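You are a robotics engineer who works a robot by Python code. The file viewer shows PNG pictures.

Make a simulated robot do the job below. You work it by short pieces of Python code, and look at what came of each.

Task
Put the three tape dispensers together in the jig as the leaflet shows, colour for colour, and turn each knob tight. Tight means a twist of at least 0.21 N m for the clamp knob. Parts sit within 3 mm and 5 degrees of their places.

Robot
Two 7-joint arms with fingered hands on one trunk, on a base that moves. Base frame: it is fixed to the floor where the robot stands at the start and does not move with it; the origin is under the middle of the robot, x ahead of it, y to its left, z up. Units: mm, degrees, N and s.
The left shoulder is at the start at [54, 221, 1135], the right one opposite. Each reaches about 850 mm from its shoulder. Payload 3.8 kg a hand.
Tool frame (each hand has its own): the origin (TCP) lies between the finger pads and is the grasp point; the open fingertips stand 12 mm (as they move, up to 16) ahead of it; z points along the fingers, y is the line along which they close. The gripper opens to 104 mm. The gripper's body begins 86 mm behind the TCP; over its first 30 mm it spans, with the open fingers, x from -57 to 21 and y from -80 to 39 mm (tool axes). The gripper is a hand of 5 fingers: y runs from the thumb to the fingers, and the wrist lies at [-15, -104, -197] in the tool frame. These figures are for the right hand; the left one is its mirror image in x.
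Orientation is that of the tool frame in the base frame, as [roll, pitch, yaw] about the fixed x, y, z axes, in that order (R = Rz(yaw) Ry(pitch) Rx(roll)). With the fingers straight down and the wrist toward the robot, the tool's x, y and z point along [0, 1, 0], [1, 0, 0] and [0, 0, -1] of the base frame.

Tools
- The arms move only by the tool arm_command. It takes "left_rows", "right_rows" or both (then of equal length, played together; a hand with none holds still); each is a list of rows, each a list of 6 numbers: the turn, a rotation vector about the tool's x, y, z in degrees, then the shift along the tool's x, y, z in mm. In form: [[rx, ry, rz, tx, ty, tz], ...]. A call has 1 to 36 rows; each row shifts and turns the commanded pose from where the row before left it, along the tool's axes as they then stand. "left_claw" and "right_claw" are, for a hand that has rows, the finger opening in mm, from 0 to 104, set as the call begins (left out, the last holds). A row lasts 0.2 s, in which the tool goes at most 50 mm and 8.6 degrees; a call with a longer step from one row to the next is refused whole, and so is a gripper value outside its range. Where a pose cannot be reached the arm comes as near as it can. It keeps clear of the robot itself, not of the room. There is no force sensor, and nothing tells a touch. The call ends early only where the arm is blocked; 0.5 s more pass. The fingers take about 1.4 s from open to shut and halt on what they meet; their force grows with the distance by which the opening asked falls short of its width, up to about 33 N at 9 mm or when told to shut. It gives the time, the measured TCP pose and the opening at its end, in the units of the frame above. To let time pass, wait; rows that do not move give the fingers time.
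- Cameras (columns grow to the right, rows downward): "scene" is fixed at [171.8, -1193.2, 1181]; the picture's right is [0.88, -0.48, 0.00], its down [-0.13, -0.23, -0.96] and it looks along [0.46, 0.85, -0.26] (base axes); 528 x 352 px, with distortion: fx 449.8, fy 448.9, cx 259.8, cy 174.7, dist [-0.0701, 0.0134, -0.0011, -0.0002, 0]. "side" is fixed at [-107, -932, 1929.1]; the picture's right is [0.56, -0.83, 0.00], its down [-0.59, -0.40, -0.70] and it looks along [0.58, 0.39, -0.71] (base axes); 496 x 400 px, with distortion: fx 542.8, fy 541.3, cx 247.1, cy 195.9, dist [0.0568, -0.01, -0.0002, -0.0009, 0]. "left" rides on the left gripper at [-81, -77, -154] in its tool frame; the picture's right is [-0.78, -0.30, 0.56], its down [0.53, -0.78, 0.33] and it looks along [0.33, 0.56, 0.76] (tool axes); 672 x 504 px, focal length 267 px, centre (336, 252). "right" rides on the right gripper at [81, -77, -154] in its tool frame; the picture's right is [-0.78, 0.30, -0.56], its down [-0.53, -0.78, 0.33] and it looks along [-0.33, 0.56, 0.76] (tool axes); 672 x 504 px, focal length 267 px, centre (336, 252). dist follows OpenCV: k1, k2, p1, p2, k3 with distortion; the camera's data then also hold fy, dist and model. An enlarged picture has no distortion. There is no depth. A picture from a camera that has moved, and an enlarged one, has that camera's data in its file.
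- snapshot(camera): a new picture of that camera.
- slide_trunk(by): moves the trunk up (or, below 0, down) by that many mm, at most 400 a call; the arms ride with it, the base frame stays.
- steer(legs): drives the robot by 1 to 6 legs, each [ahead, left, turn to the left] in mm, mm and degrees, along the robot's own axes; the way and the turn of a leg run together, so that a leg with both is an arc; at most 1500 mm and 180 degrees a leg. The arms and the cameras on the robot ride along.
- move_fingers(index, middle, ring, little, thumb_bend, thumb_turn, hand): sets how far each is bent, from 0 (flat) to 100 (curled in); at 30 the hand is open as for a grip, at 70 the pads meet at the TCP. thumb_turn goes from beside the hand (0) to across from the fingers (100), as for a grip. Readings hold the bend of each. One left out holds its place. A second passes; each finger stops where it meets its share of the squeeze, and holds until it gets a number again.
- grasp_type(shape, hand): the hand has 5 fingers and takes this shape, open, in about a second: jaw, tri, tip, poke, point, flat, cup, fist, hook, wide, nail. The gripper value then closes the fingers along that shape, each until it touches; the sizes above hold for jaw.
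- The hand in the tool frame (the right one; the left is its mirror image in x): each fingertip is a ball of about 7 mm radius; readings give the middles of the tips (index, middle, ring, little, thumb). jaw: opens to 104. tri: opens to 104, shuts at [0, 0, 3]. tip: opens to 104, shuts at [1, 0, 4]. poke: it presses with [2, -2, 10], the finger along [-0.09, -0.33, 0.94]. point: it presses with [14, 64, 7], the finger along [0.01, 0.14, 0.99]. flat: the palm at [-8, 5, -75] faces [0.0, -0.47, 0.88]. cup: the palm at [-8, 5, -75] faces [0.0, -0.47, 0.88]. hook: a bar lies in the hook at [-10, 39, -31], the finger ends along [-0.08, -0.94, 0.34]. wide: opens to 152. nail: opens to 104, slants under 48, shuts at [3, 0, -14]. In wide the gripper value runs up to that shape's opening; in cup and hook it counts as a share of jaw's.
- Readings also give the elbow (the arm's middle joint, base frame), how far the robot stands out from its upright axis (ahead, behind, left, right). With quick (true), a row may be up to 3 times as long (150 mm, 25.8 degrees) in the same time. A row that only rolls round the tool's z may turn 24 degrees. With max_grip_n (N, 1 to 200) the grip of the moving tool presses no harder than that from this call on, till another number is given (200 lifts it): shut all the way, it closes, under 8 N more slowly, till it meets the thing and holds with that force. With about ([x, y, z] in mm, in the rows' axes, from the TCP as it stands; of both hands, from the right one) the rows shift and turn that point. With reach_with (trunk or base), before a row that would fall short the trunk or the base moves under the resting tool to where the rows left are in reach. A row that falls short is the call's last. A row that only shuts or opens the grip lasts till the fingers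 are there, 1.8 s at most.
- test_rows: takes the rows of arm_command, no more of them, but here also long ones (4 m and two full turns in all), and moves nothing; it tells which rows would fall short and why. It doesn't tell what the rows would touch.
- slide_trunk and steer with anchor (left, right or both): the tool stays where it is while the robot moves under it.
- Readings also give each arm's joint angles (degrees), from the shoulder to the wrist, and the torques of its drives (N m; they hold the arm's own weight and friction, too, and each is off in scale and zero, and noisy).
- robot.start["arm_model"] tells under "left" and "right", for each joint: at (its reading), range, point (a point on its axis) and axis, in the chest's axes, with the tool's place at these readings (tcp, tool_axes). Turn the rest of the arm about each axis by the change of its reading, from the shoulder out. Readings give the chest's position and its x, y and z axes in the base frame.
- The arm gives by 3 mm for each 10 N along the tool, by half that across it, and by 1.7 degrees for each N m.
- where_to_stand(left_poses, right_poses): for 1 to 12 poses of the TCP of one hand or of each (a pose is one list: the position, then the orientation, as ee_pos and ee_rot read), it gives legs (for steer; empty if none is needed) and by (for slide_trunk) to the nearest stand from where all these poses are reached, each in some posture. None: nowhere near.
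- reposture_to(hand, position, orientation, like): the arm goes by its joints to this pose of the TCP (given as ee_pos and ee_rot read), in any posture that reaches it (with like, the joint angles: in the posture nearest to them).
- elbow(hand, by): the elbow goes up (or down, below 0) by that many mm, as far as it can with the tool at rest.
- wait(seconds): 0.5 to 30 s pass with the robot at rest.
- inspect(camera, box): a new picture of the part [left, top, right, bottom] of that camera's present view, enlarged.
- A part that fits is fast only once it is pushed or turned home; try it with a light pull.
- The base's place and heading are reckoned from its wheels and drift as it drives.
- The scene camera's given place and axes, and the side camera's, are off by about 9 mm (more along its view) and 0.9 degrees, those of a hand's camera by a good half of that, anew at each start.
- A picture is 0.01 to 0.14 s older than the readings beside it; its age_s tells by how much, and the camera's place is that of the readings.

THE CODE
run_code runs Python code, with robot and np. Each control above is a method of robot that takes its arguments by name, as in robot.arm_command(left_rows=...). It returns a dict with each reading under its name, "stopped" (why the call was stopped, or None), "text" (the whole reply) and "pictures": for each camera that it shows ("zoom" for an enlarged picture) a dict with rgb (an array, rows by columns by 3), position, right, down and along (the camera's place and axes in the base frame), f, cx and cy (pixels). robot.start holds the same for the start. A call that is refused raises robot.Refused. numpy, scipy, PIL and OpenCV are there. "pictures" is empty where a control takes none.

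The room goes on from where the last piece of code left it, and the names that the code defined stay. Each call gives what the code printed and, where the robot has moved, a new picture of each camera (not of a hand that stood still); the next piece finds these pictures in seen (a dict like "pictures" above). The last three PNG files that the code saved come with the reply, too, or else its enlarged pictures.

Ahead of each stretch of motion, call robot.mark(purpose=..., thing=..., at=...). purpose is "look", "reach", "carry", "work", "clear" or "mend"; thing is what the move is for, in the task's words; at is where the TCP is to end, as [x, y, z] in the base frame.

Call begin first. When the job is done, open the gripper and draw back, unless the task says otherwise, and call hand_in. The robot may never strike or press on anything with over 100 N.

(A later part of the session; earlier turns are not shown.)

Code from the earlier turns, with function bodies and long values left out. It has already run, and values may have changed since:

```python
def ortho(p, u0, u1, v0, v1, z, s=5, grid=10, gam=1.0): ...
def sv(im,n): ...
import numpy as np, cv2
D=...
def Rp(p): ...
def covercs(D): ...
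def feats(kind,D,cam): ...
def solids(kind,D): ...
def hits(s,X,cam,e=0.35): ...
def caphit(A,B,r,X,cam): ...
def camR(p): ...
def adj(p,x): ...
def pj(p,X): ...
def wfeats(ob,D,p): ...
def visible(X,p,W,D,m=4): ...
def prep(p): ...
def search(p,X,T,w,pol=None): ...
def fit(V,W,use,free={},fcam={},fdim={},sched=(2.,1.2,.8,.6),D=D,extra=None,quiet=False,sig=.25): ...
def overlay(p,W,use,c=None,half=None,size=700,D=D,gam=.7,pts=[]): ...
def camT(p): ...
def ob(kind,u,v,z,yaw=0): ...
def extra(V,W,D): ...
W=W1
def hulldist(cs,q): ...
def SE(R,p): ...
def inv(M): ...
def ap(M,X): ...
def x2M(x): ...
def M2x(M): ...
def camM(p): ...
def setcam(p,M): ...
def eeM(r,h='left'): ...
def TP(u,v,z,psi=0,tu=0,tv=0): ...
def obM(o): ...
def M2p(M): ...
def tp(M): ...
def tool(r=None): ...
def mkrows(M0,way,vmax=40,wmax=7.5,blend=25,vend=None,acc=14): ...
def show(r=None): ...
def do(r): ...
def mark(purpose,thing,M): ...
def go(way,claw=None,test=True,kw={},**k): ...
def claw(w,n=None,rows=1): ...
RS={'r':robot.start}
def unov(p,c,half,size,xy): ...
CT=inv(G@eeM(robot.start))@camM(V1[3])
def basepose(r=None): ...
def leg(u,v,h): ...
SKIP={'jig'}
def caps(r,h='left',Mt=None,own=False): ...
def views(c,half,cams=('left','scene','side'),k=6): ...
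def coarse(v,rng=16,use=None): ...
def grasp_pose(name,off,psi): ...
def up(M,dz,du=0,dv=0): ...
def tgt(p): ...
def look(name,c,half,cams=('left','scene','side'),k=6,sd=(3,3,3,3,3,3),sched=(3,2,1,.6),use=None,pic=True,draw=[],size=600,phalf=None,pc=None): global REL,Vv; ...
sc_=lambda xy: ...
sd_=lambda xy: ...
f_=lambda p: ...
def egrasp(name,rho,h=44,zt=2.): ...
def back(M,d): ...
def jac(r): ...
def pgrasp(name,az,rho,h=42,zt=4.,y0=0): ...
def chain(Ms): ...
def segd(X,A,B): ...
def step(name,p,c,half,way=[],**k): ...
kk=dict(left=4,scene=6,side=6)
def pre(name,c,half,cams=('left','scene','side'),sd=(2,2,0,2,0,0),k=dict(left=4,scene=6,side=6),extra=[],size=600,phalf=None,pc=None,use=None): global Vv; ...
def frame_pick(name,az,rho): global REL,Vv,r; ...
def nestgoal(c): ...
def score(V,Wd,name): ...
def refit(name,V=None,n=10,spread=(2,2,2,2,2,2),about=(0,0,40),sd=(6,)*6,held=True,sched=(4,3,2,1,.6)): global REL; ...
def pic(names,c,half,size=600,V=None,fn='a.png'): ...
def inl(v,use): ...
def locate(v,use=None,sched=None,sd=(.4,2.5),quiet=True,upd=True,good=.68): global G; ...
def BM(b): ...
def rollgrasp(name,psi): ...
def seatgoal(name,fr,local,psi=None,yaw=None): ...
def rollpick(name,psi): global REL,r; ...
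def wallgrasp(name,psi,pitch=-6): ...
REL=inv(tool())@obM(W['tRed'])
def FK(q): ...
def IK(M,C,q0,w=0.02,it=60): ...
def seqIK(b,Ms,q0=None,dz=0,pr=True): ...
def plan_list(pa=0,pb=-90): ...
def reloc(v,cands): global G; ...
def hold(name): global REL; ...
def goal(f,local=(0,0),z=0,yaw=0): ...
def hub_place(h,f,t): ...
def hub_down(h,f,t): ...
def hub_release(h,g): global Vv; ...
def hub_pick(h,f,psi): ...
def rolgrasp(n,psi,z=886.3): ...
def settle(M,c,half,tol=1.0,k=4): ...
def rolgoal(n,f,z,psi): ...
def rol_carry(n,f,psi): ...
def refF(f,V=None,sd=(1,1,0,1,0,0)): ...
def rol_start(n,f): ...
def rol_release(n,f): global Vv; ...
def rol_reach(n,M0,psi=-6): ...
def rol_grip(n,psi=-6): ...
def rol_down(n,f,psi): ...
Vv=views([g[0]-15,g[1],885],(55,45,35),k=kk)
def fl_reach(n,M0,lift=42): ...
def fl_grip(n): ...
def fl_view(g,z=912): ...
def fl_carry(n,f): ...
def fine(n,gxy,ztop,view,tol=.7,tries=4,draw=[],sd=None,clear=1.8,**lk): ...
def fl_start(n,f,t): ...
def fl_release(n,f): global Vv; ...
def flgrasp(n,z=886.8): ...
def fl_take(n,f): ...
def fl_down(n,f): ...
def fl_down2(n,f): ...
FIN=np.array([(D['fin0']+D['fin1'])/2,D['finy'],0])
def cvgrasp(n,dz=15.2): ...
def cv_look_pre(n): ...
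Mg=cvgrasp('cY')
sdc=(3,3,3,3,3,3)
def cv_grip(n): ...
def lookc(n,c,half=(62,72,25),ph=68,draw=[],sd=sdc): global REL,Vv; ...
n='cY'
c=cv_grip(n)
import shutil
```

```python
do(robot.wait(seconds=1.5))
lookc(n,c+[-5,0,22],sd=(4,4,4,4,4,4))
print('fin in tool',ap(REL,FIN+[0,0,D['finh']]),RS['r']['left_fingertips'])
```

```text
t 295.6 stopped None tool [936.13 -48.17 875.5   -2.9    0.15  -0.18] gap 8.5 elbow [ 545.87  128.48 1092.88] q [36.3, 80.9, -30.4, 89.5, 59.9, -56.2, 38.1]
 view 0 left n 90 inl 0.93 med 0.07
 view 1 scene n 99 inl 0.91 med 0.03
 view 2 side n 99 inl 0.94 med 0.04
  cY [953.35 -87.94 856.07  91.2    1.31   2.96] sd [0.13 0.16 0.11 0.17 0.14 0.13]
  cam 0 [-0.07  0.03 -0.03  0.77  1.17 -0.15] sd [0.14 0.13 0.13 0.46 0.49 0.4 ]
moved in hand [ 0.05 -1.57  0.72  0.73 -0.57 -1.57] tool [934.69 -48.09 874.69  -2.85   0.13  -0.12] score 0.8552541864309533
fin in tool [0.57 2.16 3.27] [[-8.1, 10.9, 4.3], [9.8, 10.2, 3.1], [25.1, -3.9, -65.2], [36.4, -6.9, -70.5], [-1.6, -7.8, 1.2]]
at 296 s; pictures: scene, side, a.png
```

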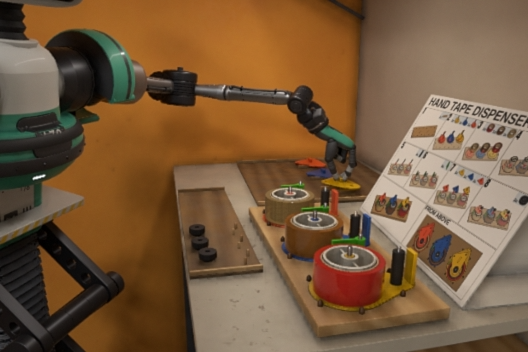

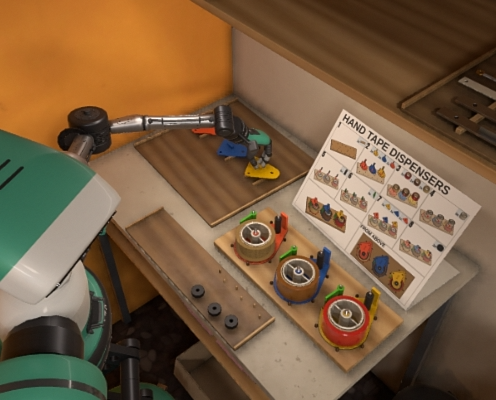

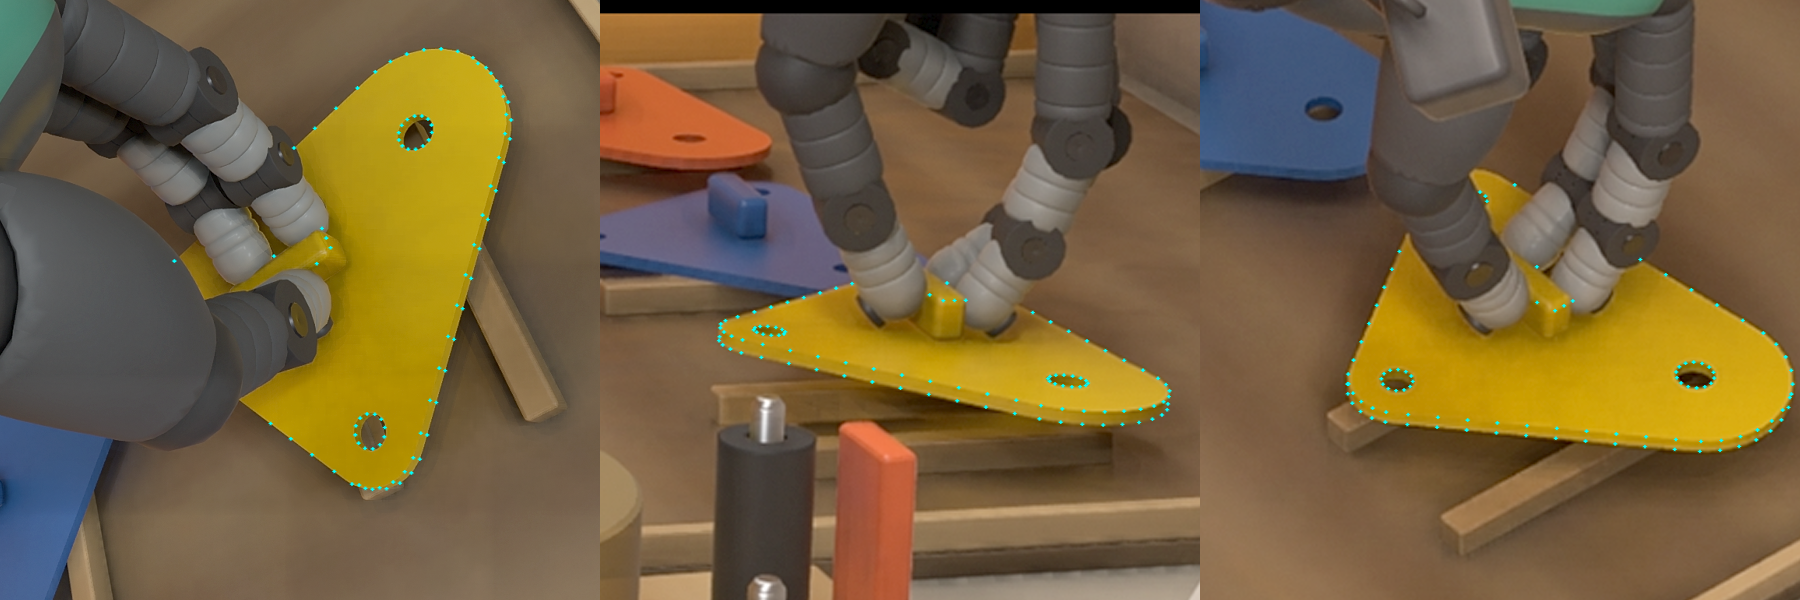

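```python
g=np.array([952.5,-88.3,846.1,90.5,0,0]); mark('mend','yellow cover',tgt(g))
go([tgt(g)],vmax=8,acc=4)
claw(14)
W[n]['p']=g.copy(); hold(n); lookc(n,c+[-5,0,8],ph=40)
print('fin in tool',ap(REL,FIN+[0,0,D['finh']]),RS['r']['left_fingertips'],RS['r']['left_joint torques'])
```

```text
t 296.7 stopped None tool [933.21 -49.94 862.1   -3.28  -0.93  -3.12] gap 8.5 elbow [ 535.01  131.25 1101.77] q [32.3, 83.7, -31.5, 91.5, 58.4, -49.1, 42.6]
t 297.5 stopped None tool [933.54 -49.64 861.8   -3.28  -0.91  -2.92] gap 12.5 elbow [ 535.01  131.25 1101.77] q [32.3, 83.6, -31.5, 91.5, 58.5, -49.2, 42.6]
 view 0 left n 93 inl 0.92 med 0.06
 view 1 scene n 95 inl 0.86 med 0.04
 view 2 side n 100 inl 0.87 med 0.03
  cY [952.17 -88.53 845.99  90.79  -0.04   0.  ] sd [0.13 0.16 0.11 0.19 0.14 0.14]
  cam 0 [-0.06 -0.07 -0.01 -1.11  0.93  0.04] sd [0.14 0.13 0.13 0.46 0.49 0.39]
moved in hand [ 0.    0.1   0.23 -1.92 -0.01 -0.39] tool [933.13 -47.99 862.12  -3.22  -0.85  -2.92] score 0.8480369411933721
fin in tool [0.39 1.95 2.7 ] [[-8.1, 13.9, 4.5], [8.6, 13.2, 3.3], [25.1, -3.9, -65.2], [36.4, -6.9, -70.5], [-0.8, -9.4, 1.9]] [6.95, 10.95, 8.39, 0.14, -0.28, 0.34, -0.17]
at 298 s; pictures: scene, left, side, a.png
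```

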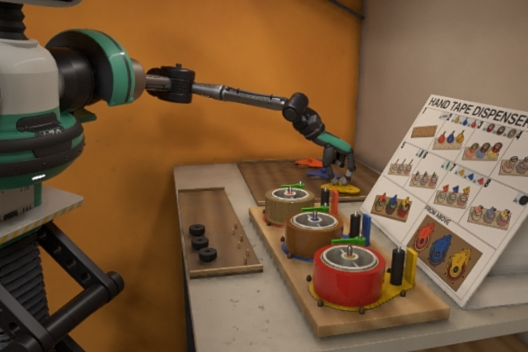

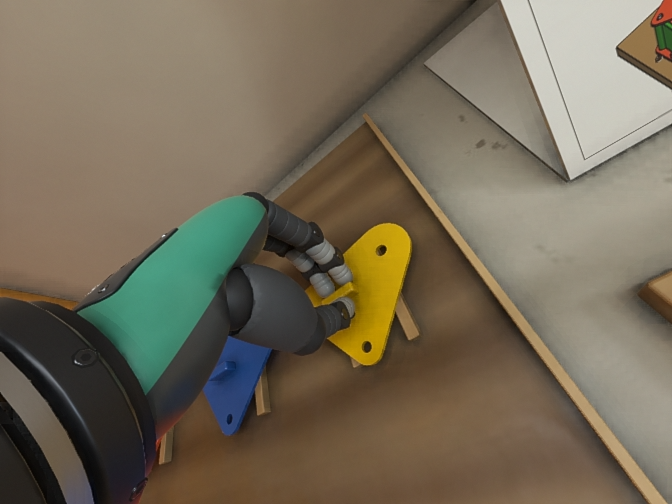

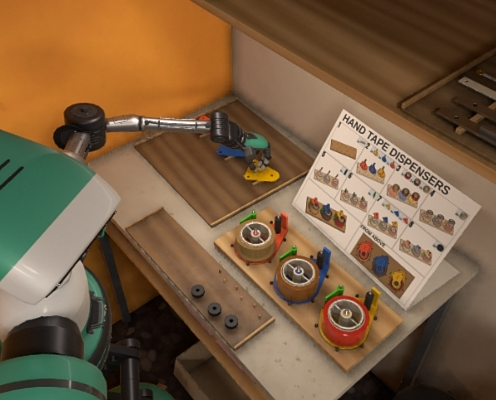

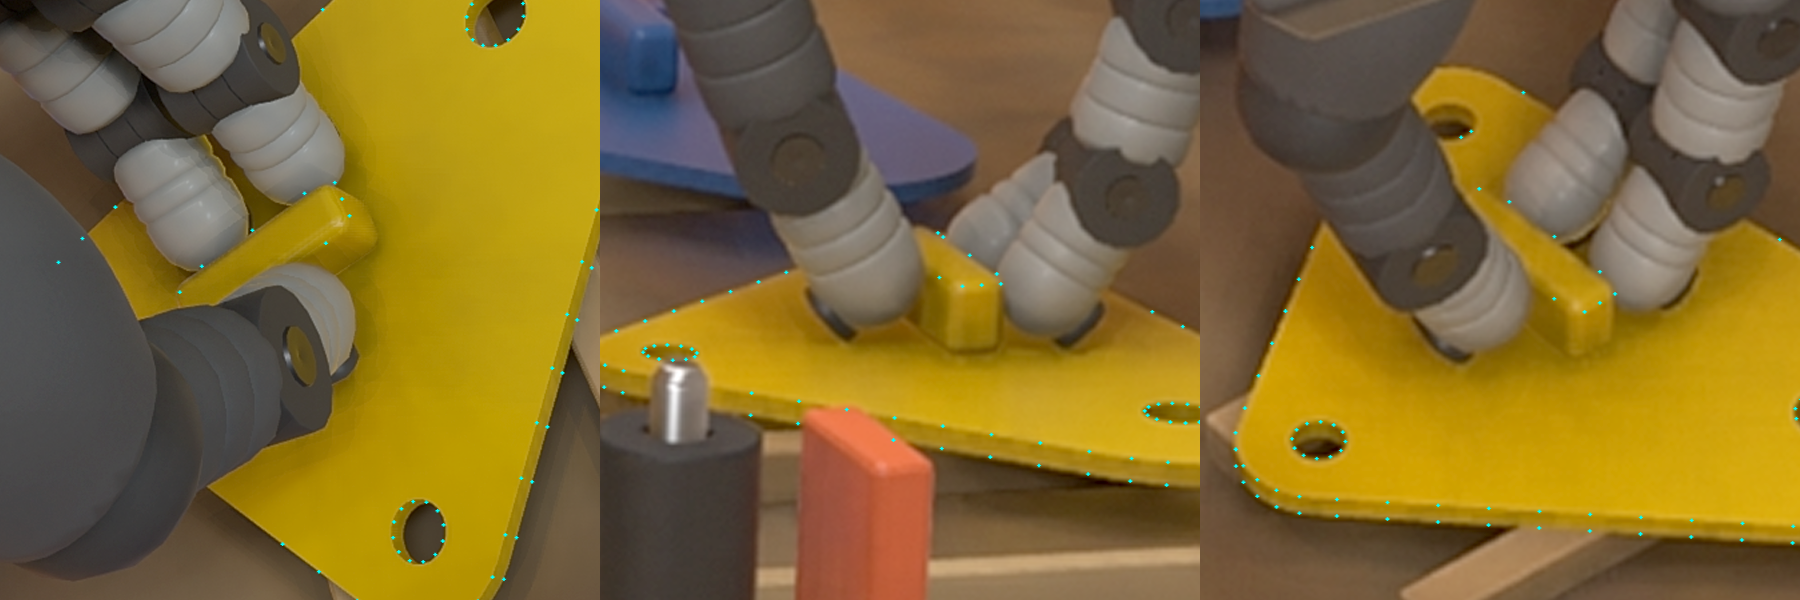

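```python
Mt=camM(Vv[0])@inv(CT); tips=np.array(RS['r']['left_fingertips']); Wb=dict(W)
ims=[]
cc=ap(obM(W[n]),FIN+[0,0,8])
for p in Vv:
    im=overlay(p,W,[],cc,28,size=640); uv=pj(p,cc)[0]; h=28*p['f']/((cc-p['position'])@p['along']); o=uv-h; s=640/(2*h)
    for t in tips[[0,1,4]]:
        X=ap(Mt,t); q=(pj(p,X)[0]-o)*s; rr=7*p['f']/((X-p['position'])@p['along'])*s
        cv2.circle(im,tuple(int(v) for v in q),int(rr),(0,255,255),1,cv2.LINE_AA)
        Xp=X.copy(); Xp[2]=849.0; q2=(pj(p,Xp)[0]-o)*s; cv2.drawMarker(im,tuple(int(v) for v in q2),(255,0,255),cv2.MARKER_CROSS,10,1)
    ims.append(im)
print(ap(Mt,tips[[0,1,4]]))
sv(np.hstack(ims),'a.png')
```

```text
[[946.77 -56.91 858.44]
 [946.95 -40.19 859.4 ]
 [923.81 -48.29 859.75]]
at 298 s; pictures: a.png
```

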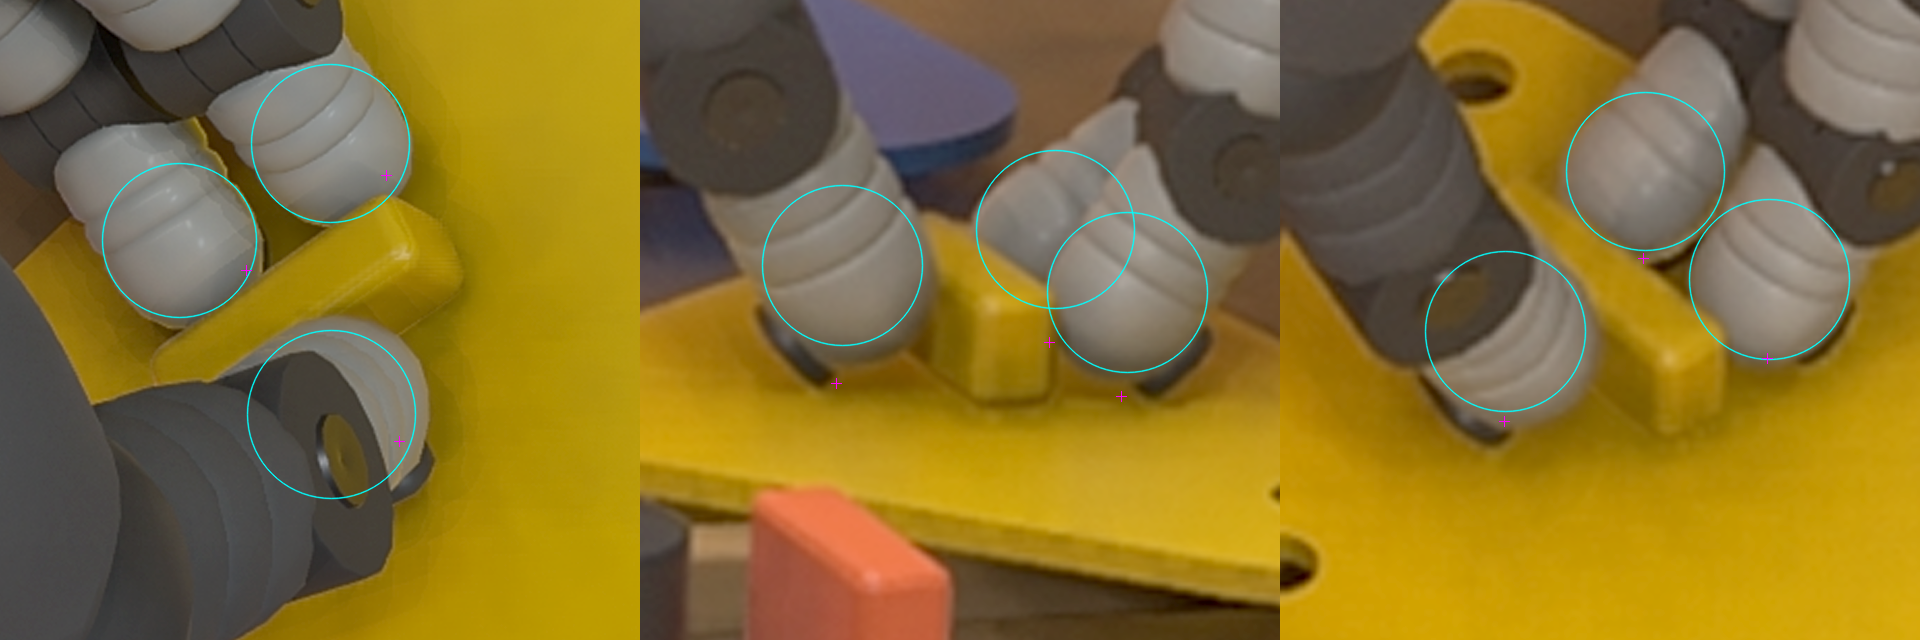

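```python
go([up(tool(),-1.5)],vmax=3,acc=3)
claw(0,6,rows=3)
lookc(n,c+[-5,0,8],ph=30)
print('fin in tool',ap(REL,FIN+[0,0,D['finh']]),RS['r']['left_fingertips'],RS['r']['left_joint torques'])
```

```text
t 297.8 stopped None tool [933.54 -49.64 861.8   -3.18  -0.91  -2.93] gap 12.7 elbow [ 535.01  131.25 1101.77] q [32.3, 83.6, -31.5, 91.5, 58.4, -49.2, 42.6]
t 299.1 stopped None tool [932.73 -50.07 862.4   -3.18  -1.01  -3.02] gap 6.1 elbow [ 536.77  136.42 1105.67] q [32.2, 83.8, -31.4, 91.6, 58.5, -49.1, 42.8]
 view 0 left n 86 inl 0.95 med 0.06
 view 1 scene n 90 inl 0.92 med 0.04
 view 2 side n 95 inl 0.93 med 0.03
  cY [948.18 -88.23 845.97  90.83  -0.03  -0.  ] sd [0.13 0.15 0.11 0.18 0.15 0.14]
  cam 0 [-0.06 -0.05  0.02 -1.06  1.1   0.14] sd [0.14 0.13 0.13 0.46 0.49 0.39]
moved in hand [ 0.06 -0.1  -0.04  0.71  3.14 -0.52] tool [932.23 -48.35 862.53  -3.14  -0.94  -3.  ] score 0.8930745177654077
fin in tool [ 0.87 -1.21  2.95] [[-8.5, 7.8, 4.1], [8.1, 6.6, 4.4], [25.1, -6.8, -59.2], [36.1, -8.4, -66.3], [-0.8, -11.6, 2.1]] [5.64, 10.6, 6.92, 0.03, -0.27, 0.05, -0.18]
at 299 s; pictures: scene, left, side, a.png
```

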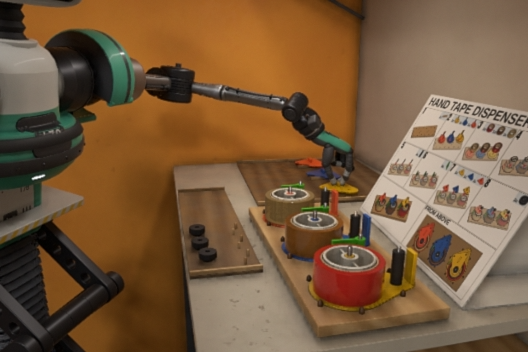

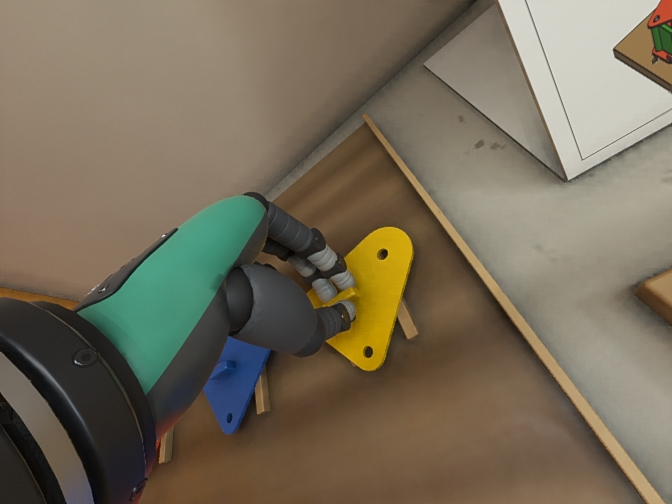

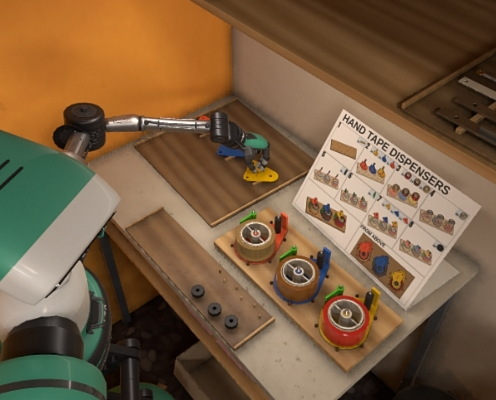

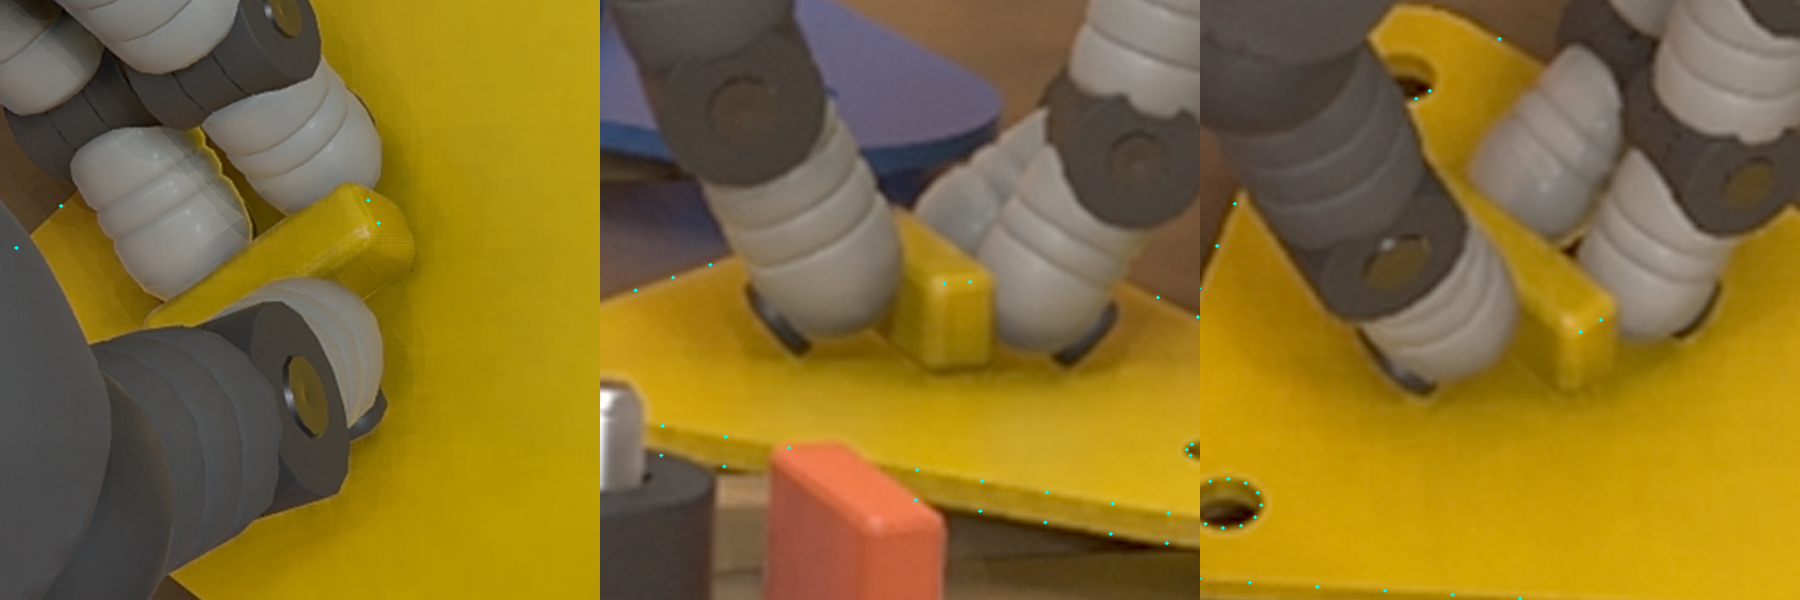

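```python
go([up(tool(),14)],vmax=8,acc=4)
lookc(n,c+[-5,0,18],sd=(4,4,4,4,4,4),ph=40)
print('fin in tool',ap(REL,FIN+[0,0,D['finh']]),RS['r']['left_fingertips'],RS['r']['left_joint torques'])
do(robot.wait(seconds=1.2))
lookc(n,c+[-5,0,18],sd=(4,4,4,4,4,4),ph=40)
print('fin in tool',ap(REL,FIN+[0,0,D['finh']]),RS['r']['left_fingertips'])
```

```text
t 300.2 stopped None tool [934.5  -49.04 875.4   -3.18  -1.01  -3.02] gap 5.8 elbow [ 536.06  136.74 1106.16] q [33.0, 84.2, -30.7, 92.0, 59.4, -50.6, 42.0]
 view 0 left n 89 inl 0.94 med 0.08
 view 1 scene n 99 inl 0.38 med 0.28
 view 2 side n 105 inl 0.50 med 0.32
  cY [946.08 -89.22 856.64  87.43  -0.55   0.02] sd [0.2  0.25 0.21 0.23 0.22 0.2 ]
  cam 0 [-0.09  0.03 -0.09  0.91  1.53 -0.28] sd [0.14 0.14 0.13 0.47 0.5  0.45]
moved in hand [-0.02  0.4  -3.45 -0.37  2.57 -1.24] tool [932.66 -48.91 874.37  -3.08  -1.05  -2.96] score 0.49174380379910976
fin in tool [ 1.52 -1.41  4.47] [[-8.5, 7.8, 4.1], [7.9, 8.5, 4.6], [24.6, -5.2, -66.1], [37.2, -4.8, -70.8], [-0.2, -11.7, 1.9]] [8.45, 11.33, 9.36, 0.03, -0.3, 0.41, -0.14]
t 301.4 stopped None tool [934.56 -49.23 875.    -3.18  -0.91  -2.93] gap 5.8 elbow [ 536.06  136.74 1106.16] q [33.0, 84.2, -30.8, 92.0, 59.4, -50.5, 42.0]
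 view 0 left n 90 inl 0.94 med 0.05
 view 1 scene n 99 inl 0.89 med 0.04
 view 2 side n 102 inl 0.95 med 0.04
  cY [947.05 -88.8  855.31  88.06   1.11   0.87] sd [0.13 0.15 0.11 0.17 0.14 0.13]
  cam 0 [-0.08  0.02 -0.    0.63  1.47  0.73] sd [0.14 0.13 0.12 0.46 0.49 0.38]
moved in hand [ 0.8  -1.47  0.69  0.08 -0.2  -0.28] tool [933.5  -48.58 873.46  -3.14  -0.9   -2.85] score 0.8784640854325555
fin in tool [ 1.02 -1.44  3.48] [[-8.5, 7.8, 4.1], [7.9, 8.5, 4.6], [25.2, -4.4, -65.7], [37.0, -4.4, -71.2], [-0.2, -11.7, 1.9]]
at 301 s; pictures: scene, left, side, a.png
```

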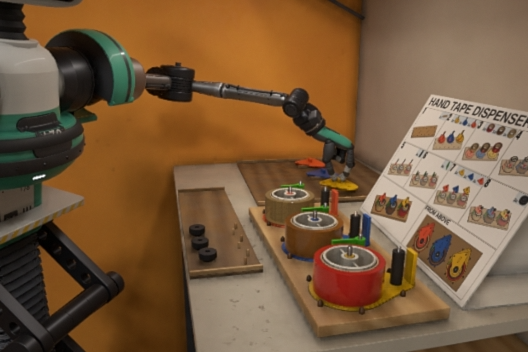

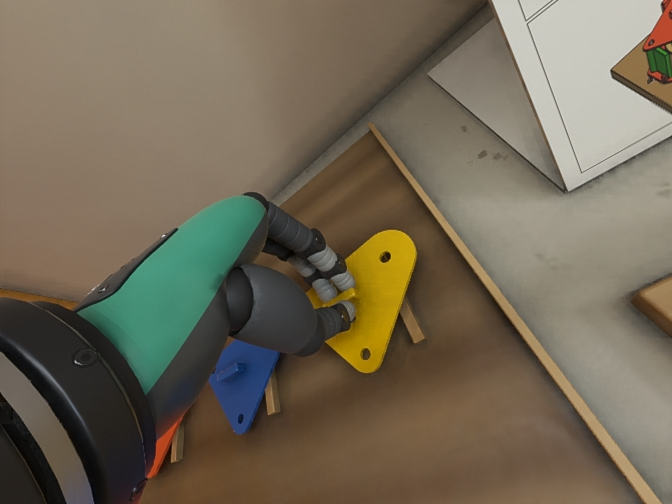

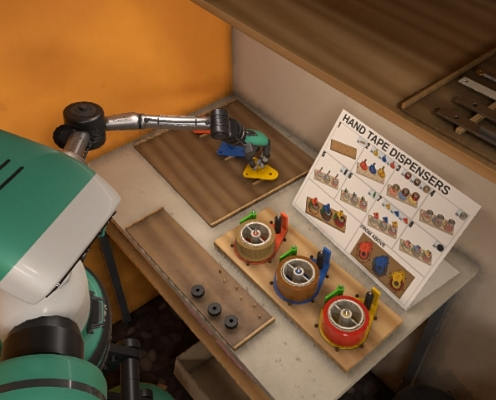

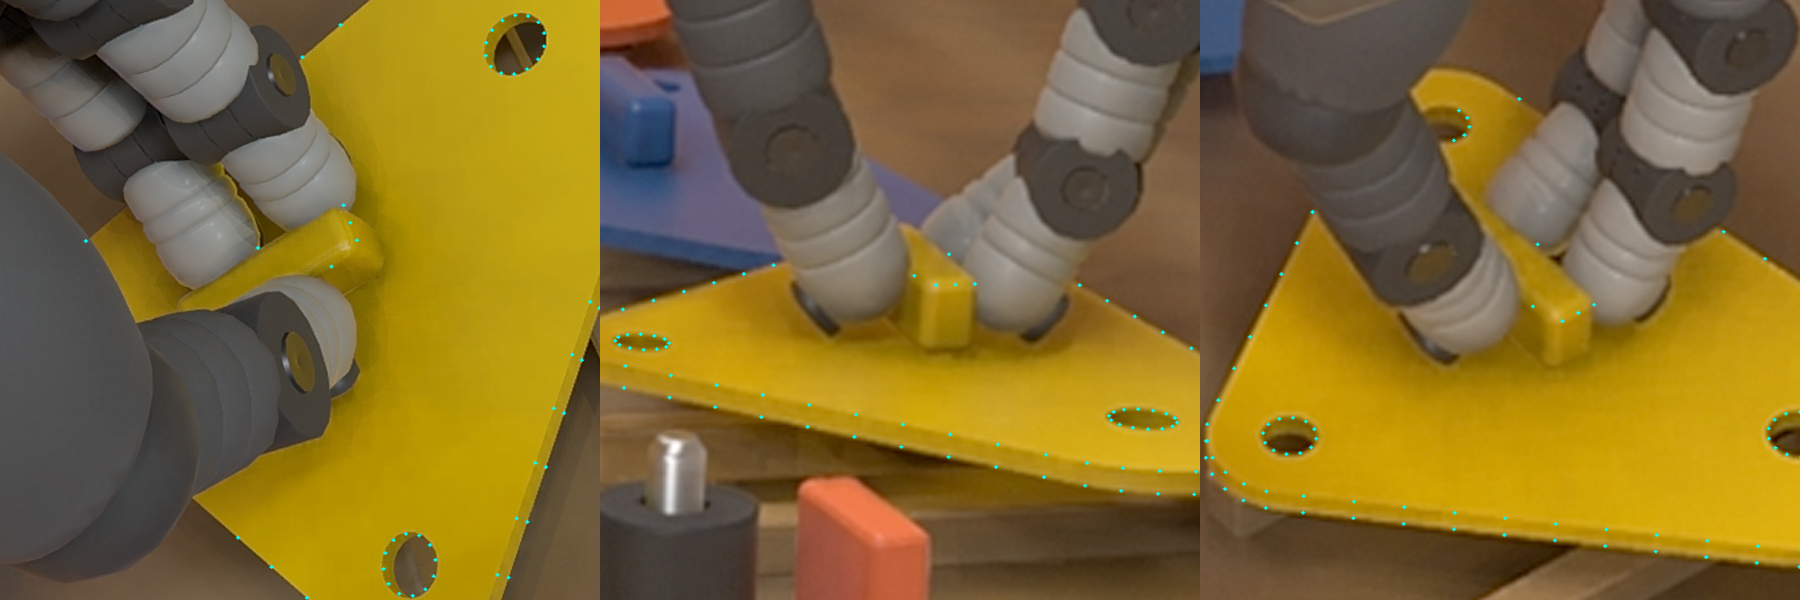

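```python
def lookc2(n,c,**k):
    s=lookc(n,c,**k)
    if s<.7:
        global REL
        best=(s,REL.copy()); R0=REL.copy()
        for d in([0,0,2],[0,0,-2],[1.5,1.5,1],[-1.5,-1.5,1],[1.5,-1.5,0],[-1.5,1.5,0]):
            W2=dict(W); W2[n]=dict(W[n],p=M2p(tool()@SE(np.eye(3),d)@R0))
            V2,W2,_=fit(Vv,W2,[n],free={n:(4,4,4,4,4,4)},fcam={0:(.15,.15,.15,1.2,1.2,1.2)},sched=(4,3,2,1,.6),quiet=True); s2=score(V2,W2,n)
            if s2>best[0]: best=(s2,inv(camM(V2[0])@inv(CT))@obM(W2[n]))
            if s2>.75: break
        REL=best[1]; s=lookc(n,c,**k)
    print('fin in tool',ap(REL,FIN+[0,0,D['finh']]),RS['r']['left_fingertips']); return s
do(robot.arm_command(left_rows=[[0]*6]*5,max_grip_n=4))
lookc2(n,c+[-5,0,18],sd=(4,4,4,4,4,4),ph=40)
```

```text
t 302.5 stopped None tool [934.53 -49.13 875.    -3.18  -0.91  -2.93] gap 4.7 elbow [ 536.06  136.74 1106.16] q [33.0, 84.2, -30.8, 92.0, 59.4, -50.5, 42.0]
 view 0 left n 92 inl 0.93 med 0.04
 view 1 scene n 99 inl 0.90 med 0.04
 view 2 side n 103 inl 0.93 med 0.03
  cY [946.77 -89.36 854.93  87.01   1.88  -0.9 ] sd [0.13 0.15 0.11 0.16 0.14 0.13]
  cam 0 [-0.07  0.02  0.    0.64  1.4   0.68] sd [0.14 0.13 0.12 0.46 0.49 0.38]
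moved in hand [-1.74 -0.85 -1.02 -0.59  0.24 -0.42] tool [933.5  -48.57 873.52  -3.15  -0.9   -2.86] score 0.8757991003056754
fin in tool [ 0.52 -1.38  3.81] [[-9.2, 7.8, 3.9], [8.6, 8.2, 4.1], [24.7, -4.5, -63.0], [35.6, -5.9, -68.6], [-1.1, -12.4, 3.1]]
at 303 s; pictures: scene, side, a.png
```

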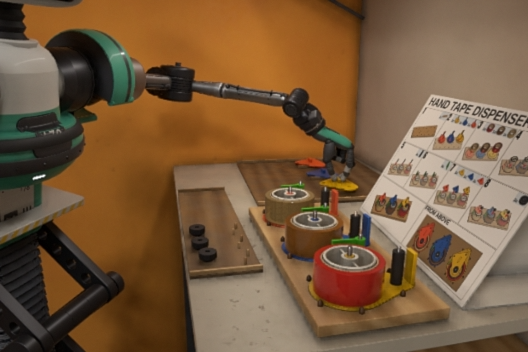

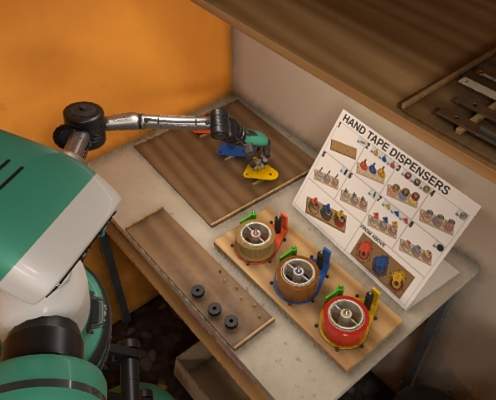

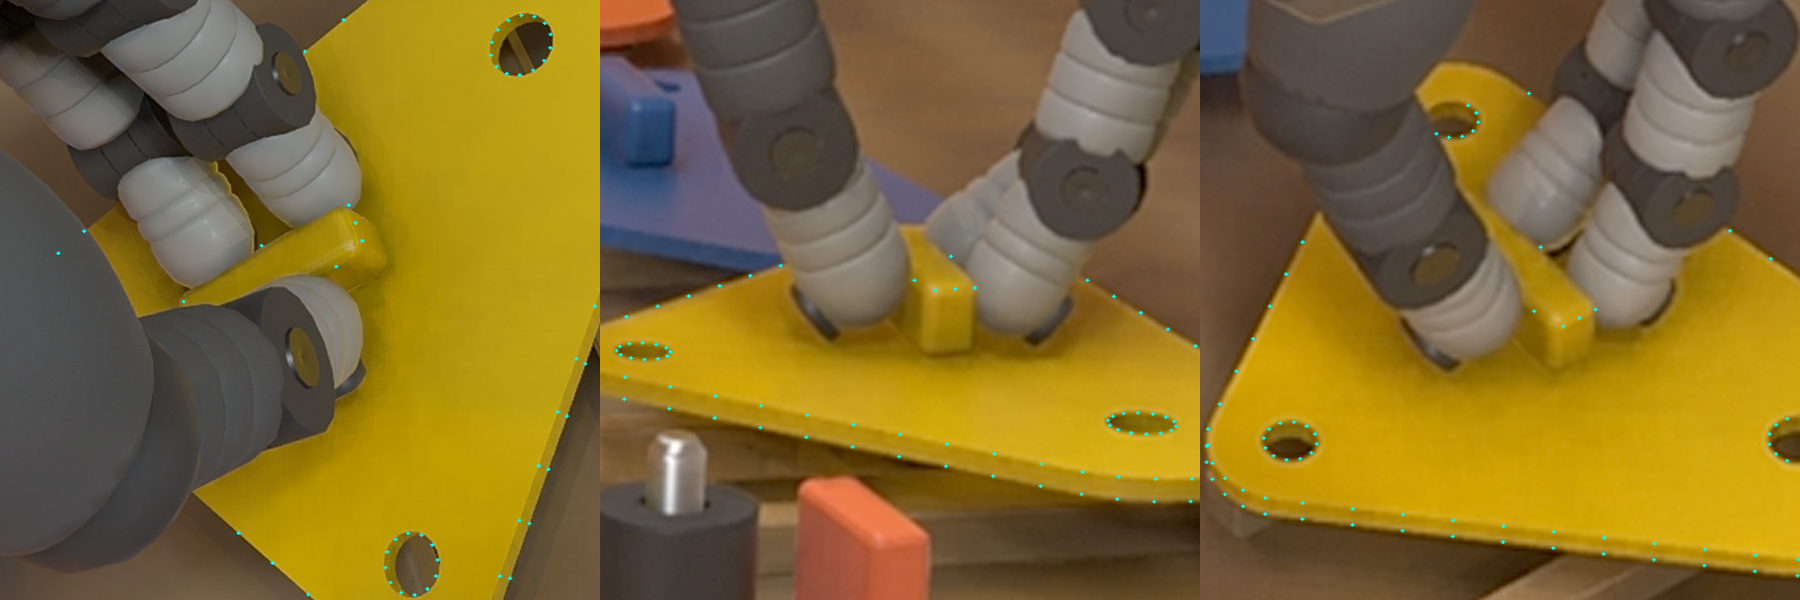

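```python
g=np.array([948.0,-89.0,846.0,87.5,0,0]); Mt=tgt(g); x=tp(Mt); Mt=TP(x[0],x[1],x[2]+0.3,-2.5,0,-3); dM=inv(camM(Vv[0])@inv(CT))@tool()
print(tp(Mt)); mark('mend','yellow cover',Mt)
go([Mt@dM],vmax=8,acc=4)
claw(14,12)
go([up(tool(),-3.4)],vmax=3,acc=3)
W[n]['p']=g.copy(); hold(n); lookc2(n,c+[-5,0,8],ph=30); print(RS['r']['left_joint torques'])
```

```text
[934.66 -47.73 863.74  -2.5    0.    -3.  ]
t 303.4 stopped None tool [934.71 -48.99 864.1   -2.79  -0.4   -3.16] gap 4.7 elbow [ 536.18  135.21 1101.37] q [32.5, 83.5, -31.2, 91.9, 57.4, -50.2, 43.4]
t 304.9 stopped None tool [934.78 -48.87 864.6   -2.69  -0.39  -3.06] gap 13.2 elbow [ 536.18  135.21 1101.37] q [32.5, 83.6, -31.2, 91.9, 57.4, -50.2, 43.5]
t 305.8 stopped None tool [932.19 -47.42 864.    -2.79  -0.4   -3.16] gap 14.3 elbow [ 535.3   132.06 1101.77] q [32.3, 83.6, -31.3, 91.8, 57.5, -50.0, 43.4]
 view 0 left n 102 inl 0.95 med 0.06
 view 1 scene n 100 inl 0.89 med 0.04
 view 2 side n 104 inl 0.89 med 0.03
  cY [945.8  -89.47 845.99  86.18  -0.    -0.03] sd [0.13 0.15 0.11 0.17 0.12 0.14]
  cam 0 [ 0.   -0.01 -0.03  0.16 -0.16  0.65] sd [0.14 0.13 0.12 0.46 0.48 0.36]
moved in hand [-0.02 -0.01 -1.34 -0.59  2.67  0.47] tool [932.66 -47.41 863.5   -2.77  -0.41  -3.17] score 0.8519103890559643
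fin in tool [-0.06 -0.68  3.93] [[-9.1, 14.8, 4.2], [8.7, 14.2, 3.8], [24.8, -6.4, -56.7], [36.2, -7.6, -61.5], [-0.7, -14.7, 1.9]]
[7.01, 10.3, 7.71, 0.08, -0.25, 0.2, -0.16]
at 306 s; pictures: scene, left, side, a.png
```

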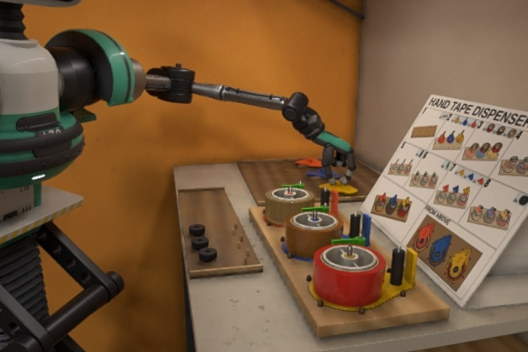

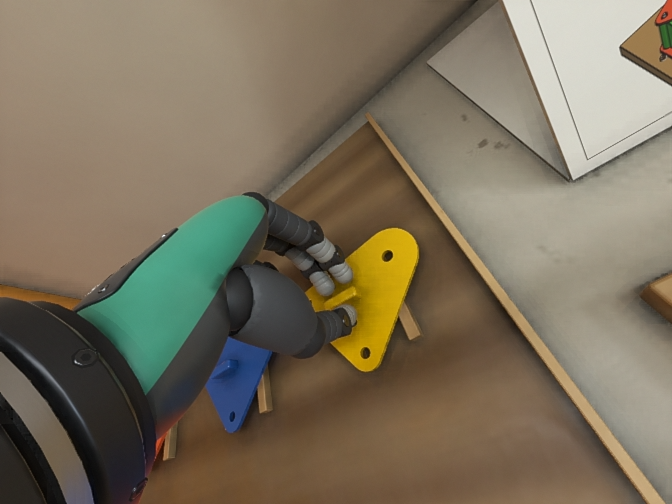

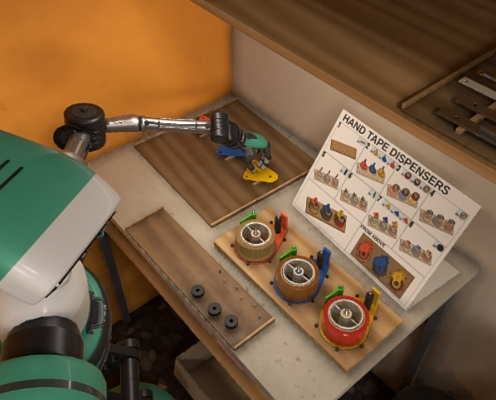

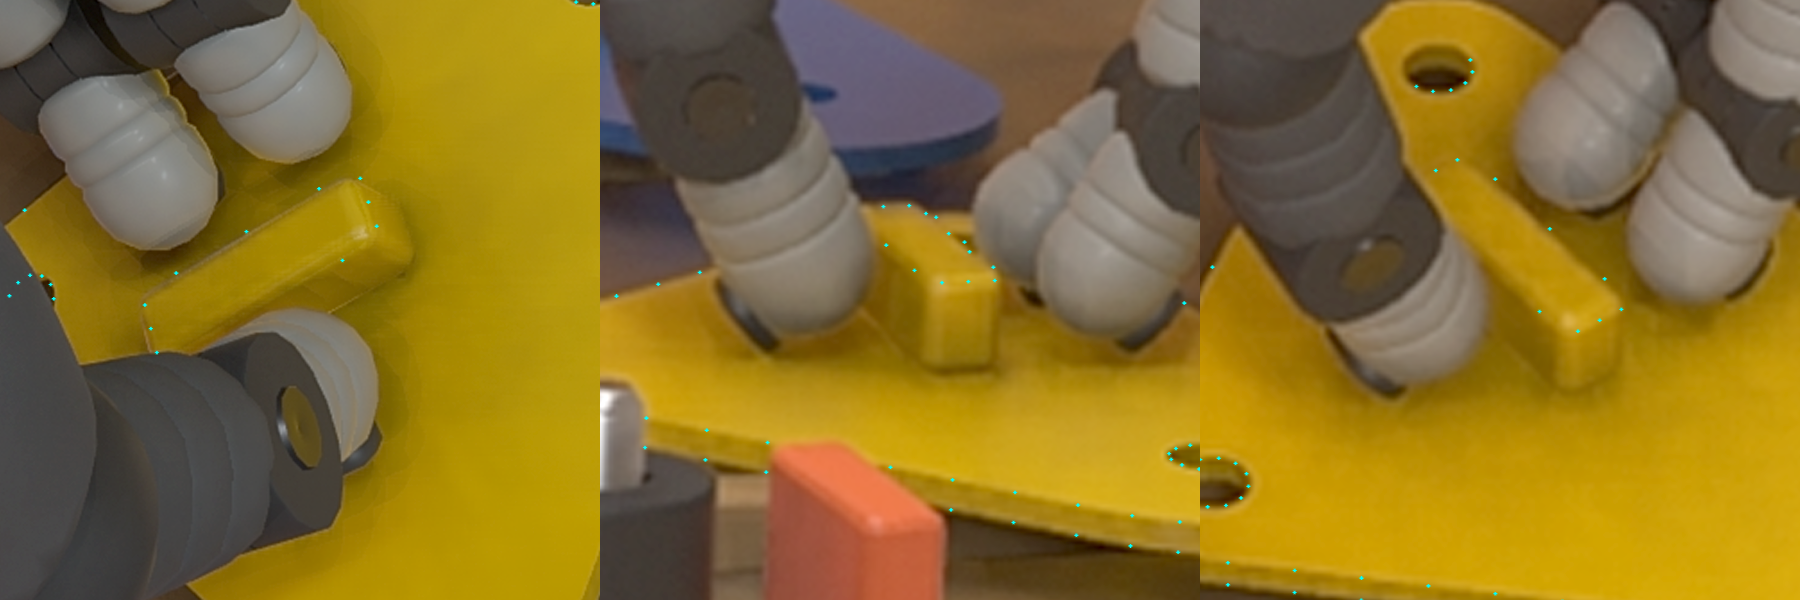

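```python
go([up(tool(),-3.0,0.5,0)],vmax=3,acc=3)
hold(n); lookc2(n,c+[-5,0,8],ph=30); print(RS['r']['left_joint torques'])
```

```text
t 306.4 stopped None tool [932.38 -47.36 863.9   -2.79  -0.51  -3.35] gap 14.4 elbow [ 537.12  135.58 1099.77] q [32.2, 83.5, -31.3, 91.6, 57.5, -49.7, 43.3]
 view 0 left n 102 inl 0.91 med 0.06
 view 1 scene n 100 inl 0.89 med 0.04
 view 2 side n 105 inl 0.91 med 0.03
  cY [945.86 -89.49 845.98  86.21   0.    -0.04] sd [0.12 0.15 0.11 0.16 0.12 0.13]
  cam 0 [ 0.    0.   -0.    0.27 -0.17  0.82] sd [0.14 0.13 0.12 0.45 0.48 0.36]
moved in hand [-0.01 -0.01  0.02  0.01  0.5   0.69] tool [932.93 -47.42 863.21  -2.79  -0.51  -3.35] score 0.8498217350935295
fin in tool [-0.09 -0.91  3.62] [[-9.1, 14.8, 4.2], [8.7, 14.2, 3.8], [24.8, -6.4, -56.7], [36.2, -7.6, -61.5], [-0.7, -14.7, 1.9]]
[3.9, 9.48, 5.86, -0.36, -0.22, 0.06, -0.12]
at 306 s; pictures: scene, side, a.png
```

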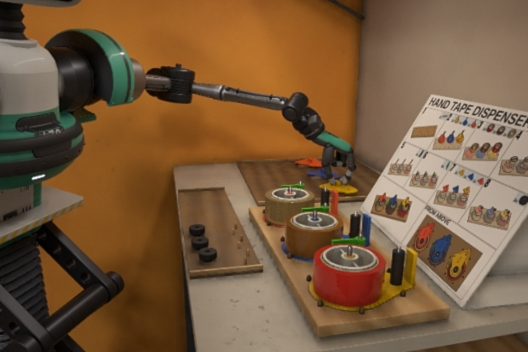

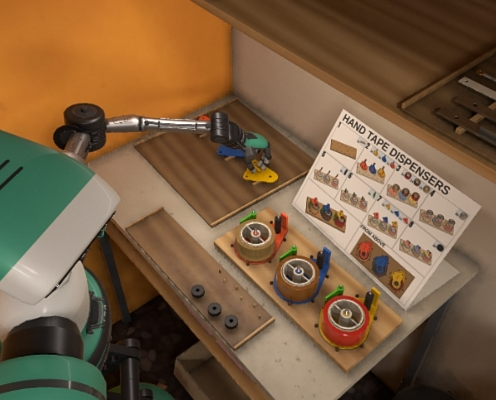

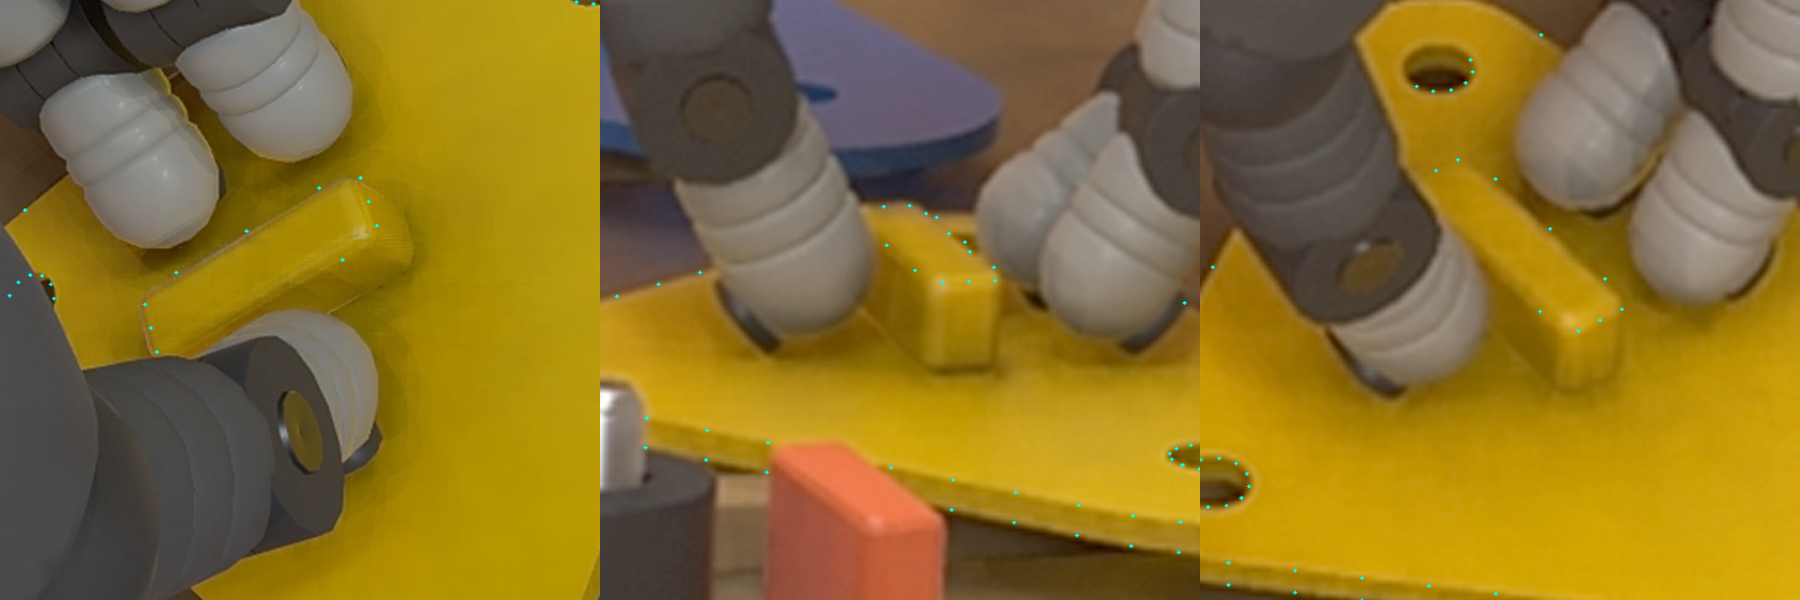

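```python
go([up(tool(),6.0)],vmax=5,acc=4)
V=views([930,45,846],(75,215,10),cams=('side',),k=6)
o=ortho(V[0],860,1000,-130,290,845.9,s=4,grid=20,gam=.8); print(o.shape)
sv(o,'a.png')
for k in('cY','cB','cR'): print(k,W[k]['p'],ap(obM(W[k]),[D['bx'],D['by'],0]))
```

```text
t 307.3 stopped None tool [935.21 -47.81 864.    -2.69  -0.39  -3.06] gap 13.3 elbow [ 535.82  134.28 1099.57] q [32.5, 83.3, -31.1, 91.6, 57.5, -50.3, 43.0]
(560, 1680, 3)
cY [945.86 -89.49 845.98  86.21   0.    -0.04] [894.   -45.9  845.95]
cB [954.94  45.58 845.84  87.58   0.     0.  ] [902.06  87.9  845.84]
cR [960.6  180.79 845.83  87.62   0.     0.  ] [907.68 223.09 845.83]
at 307 s; pictures: scene, side, a.png
```

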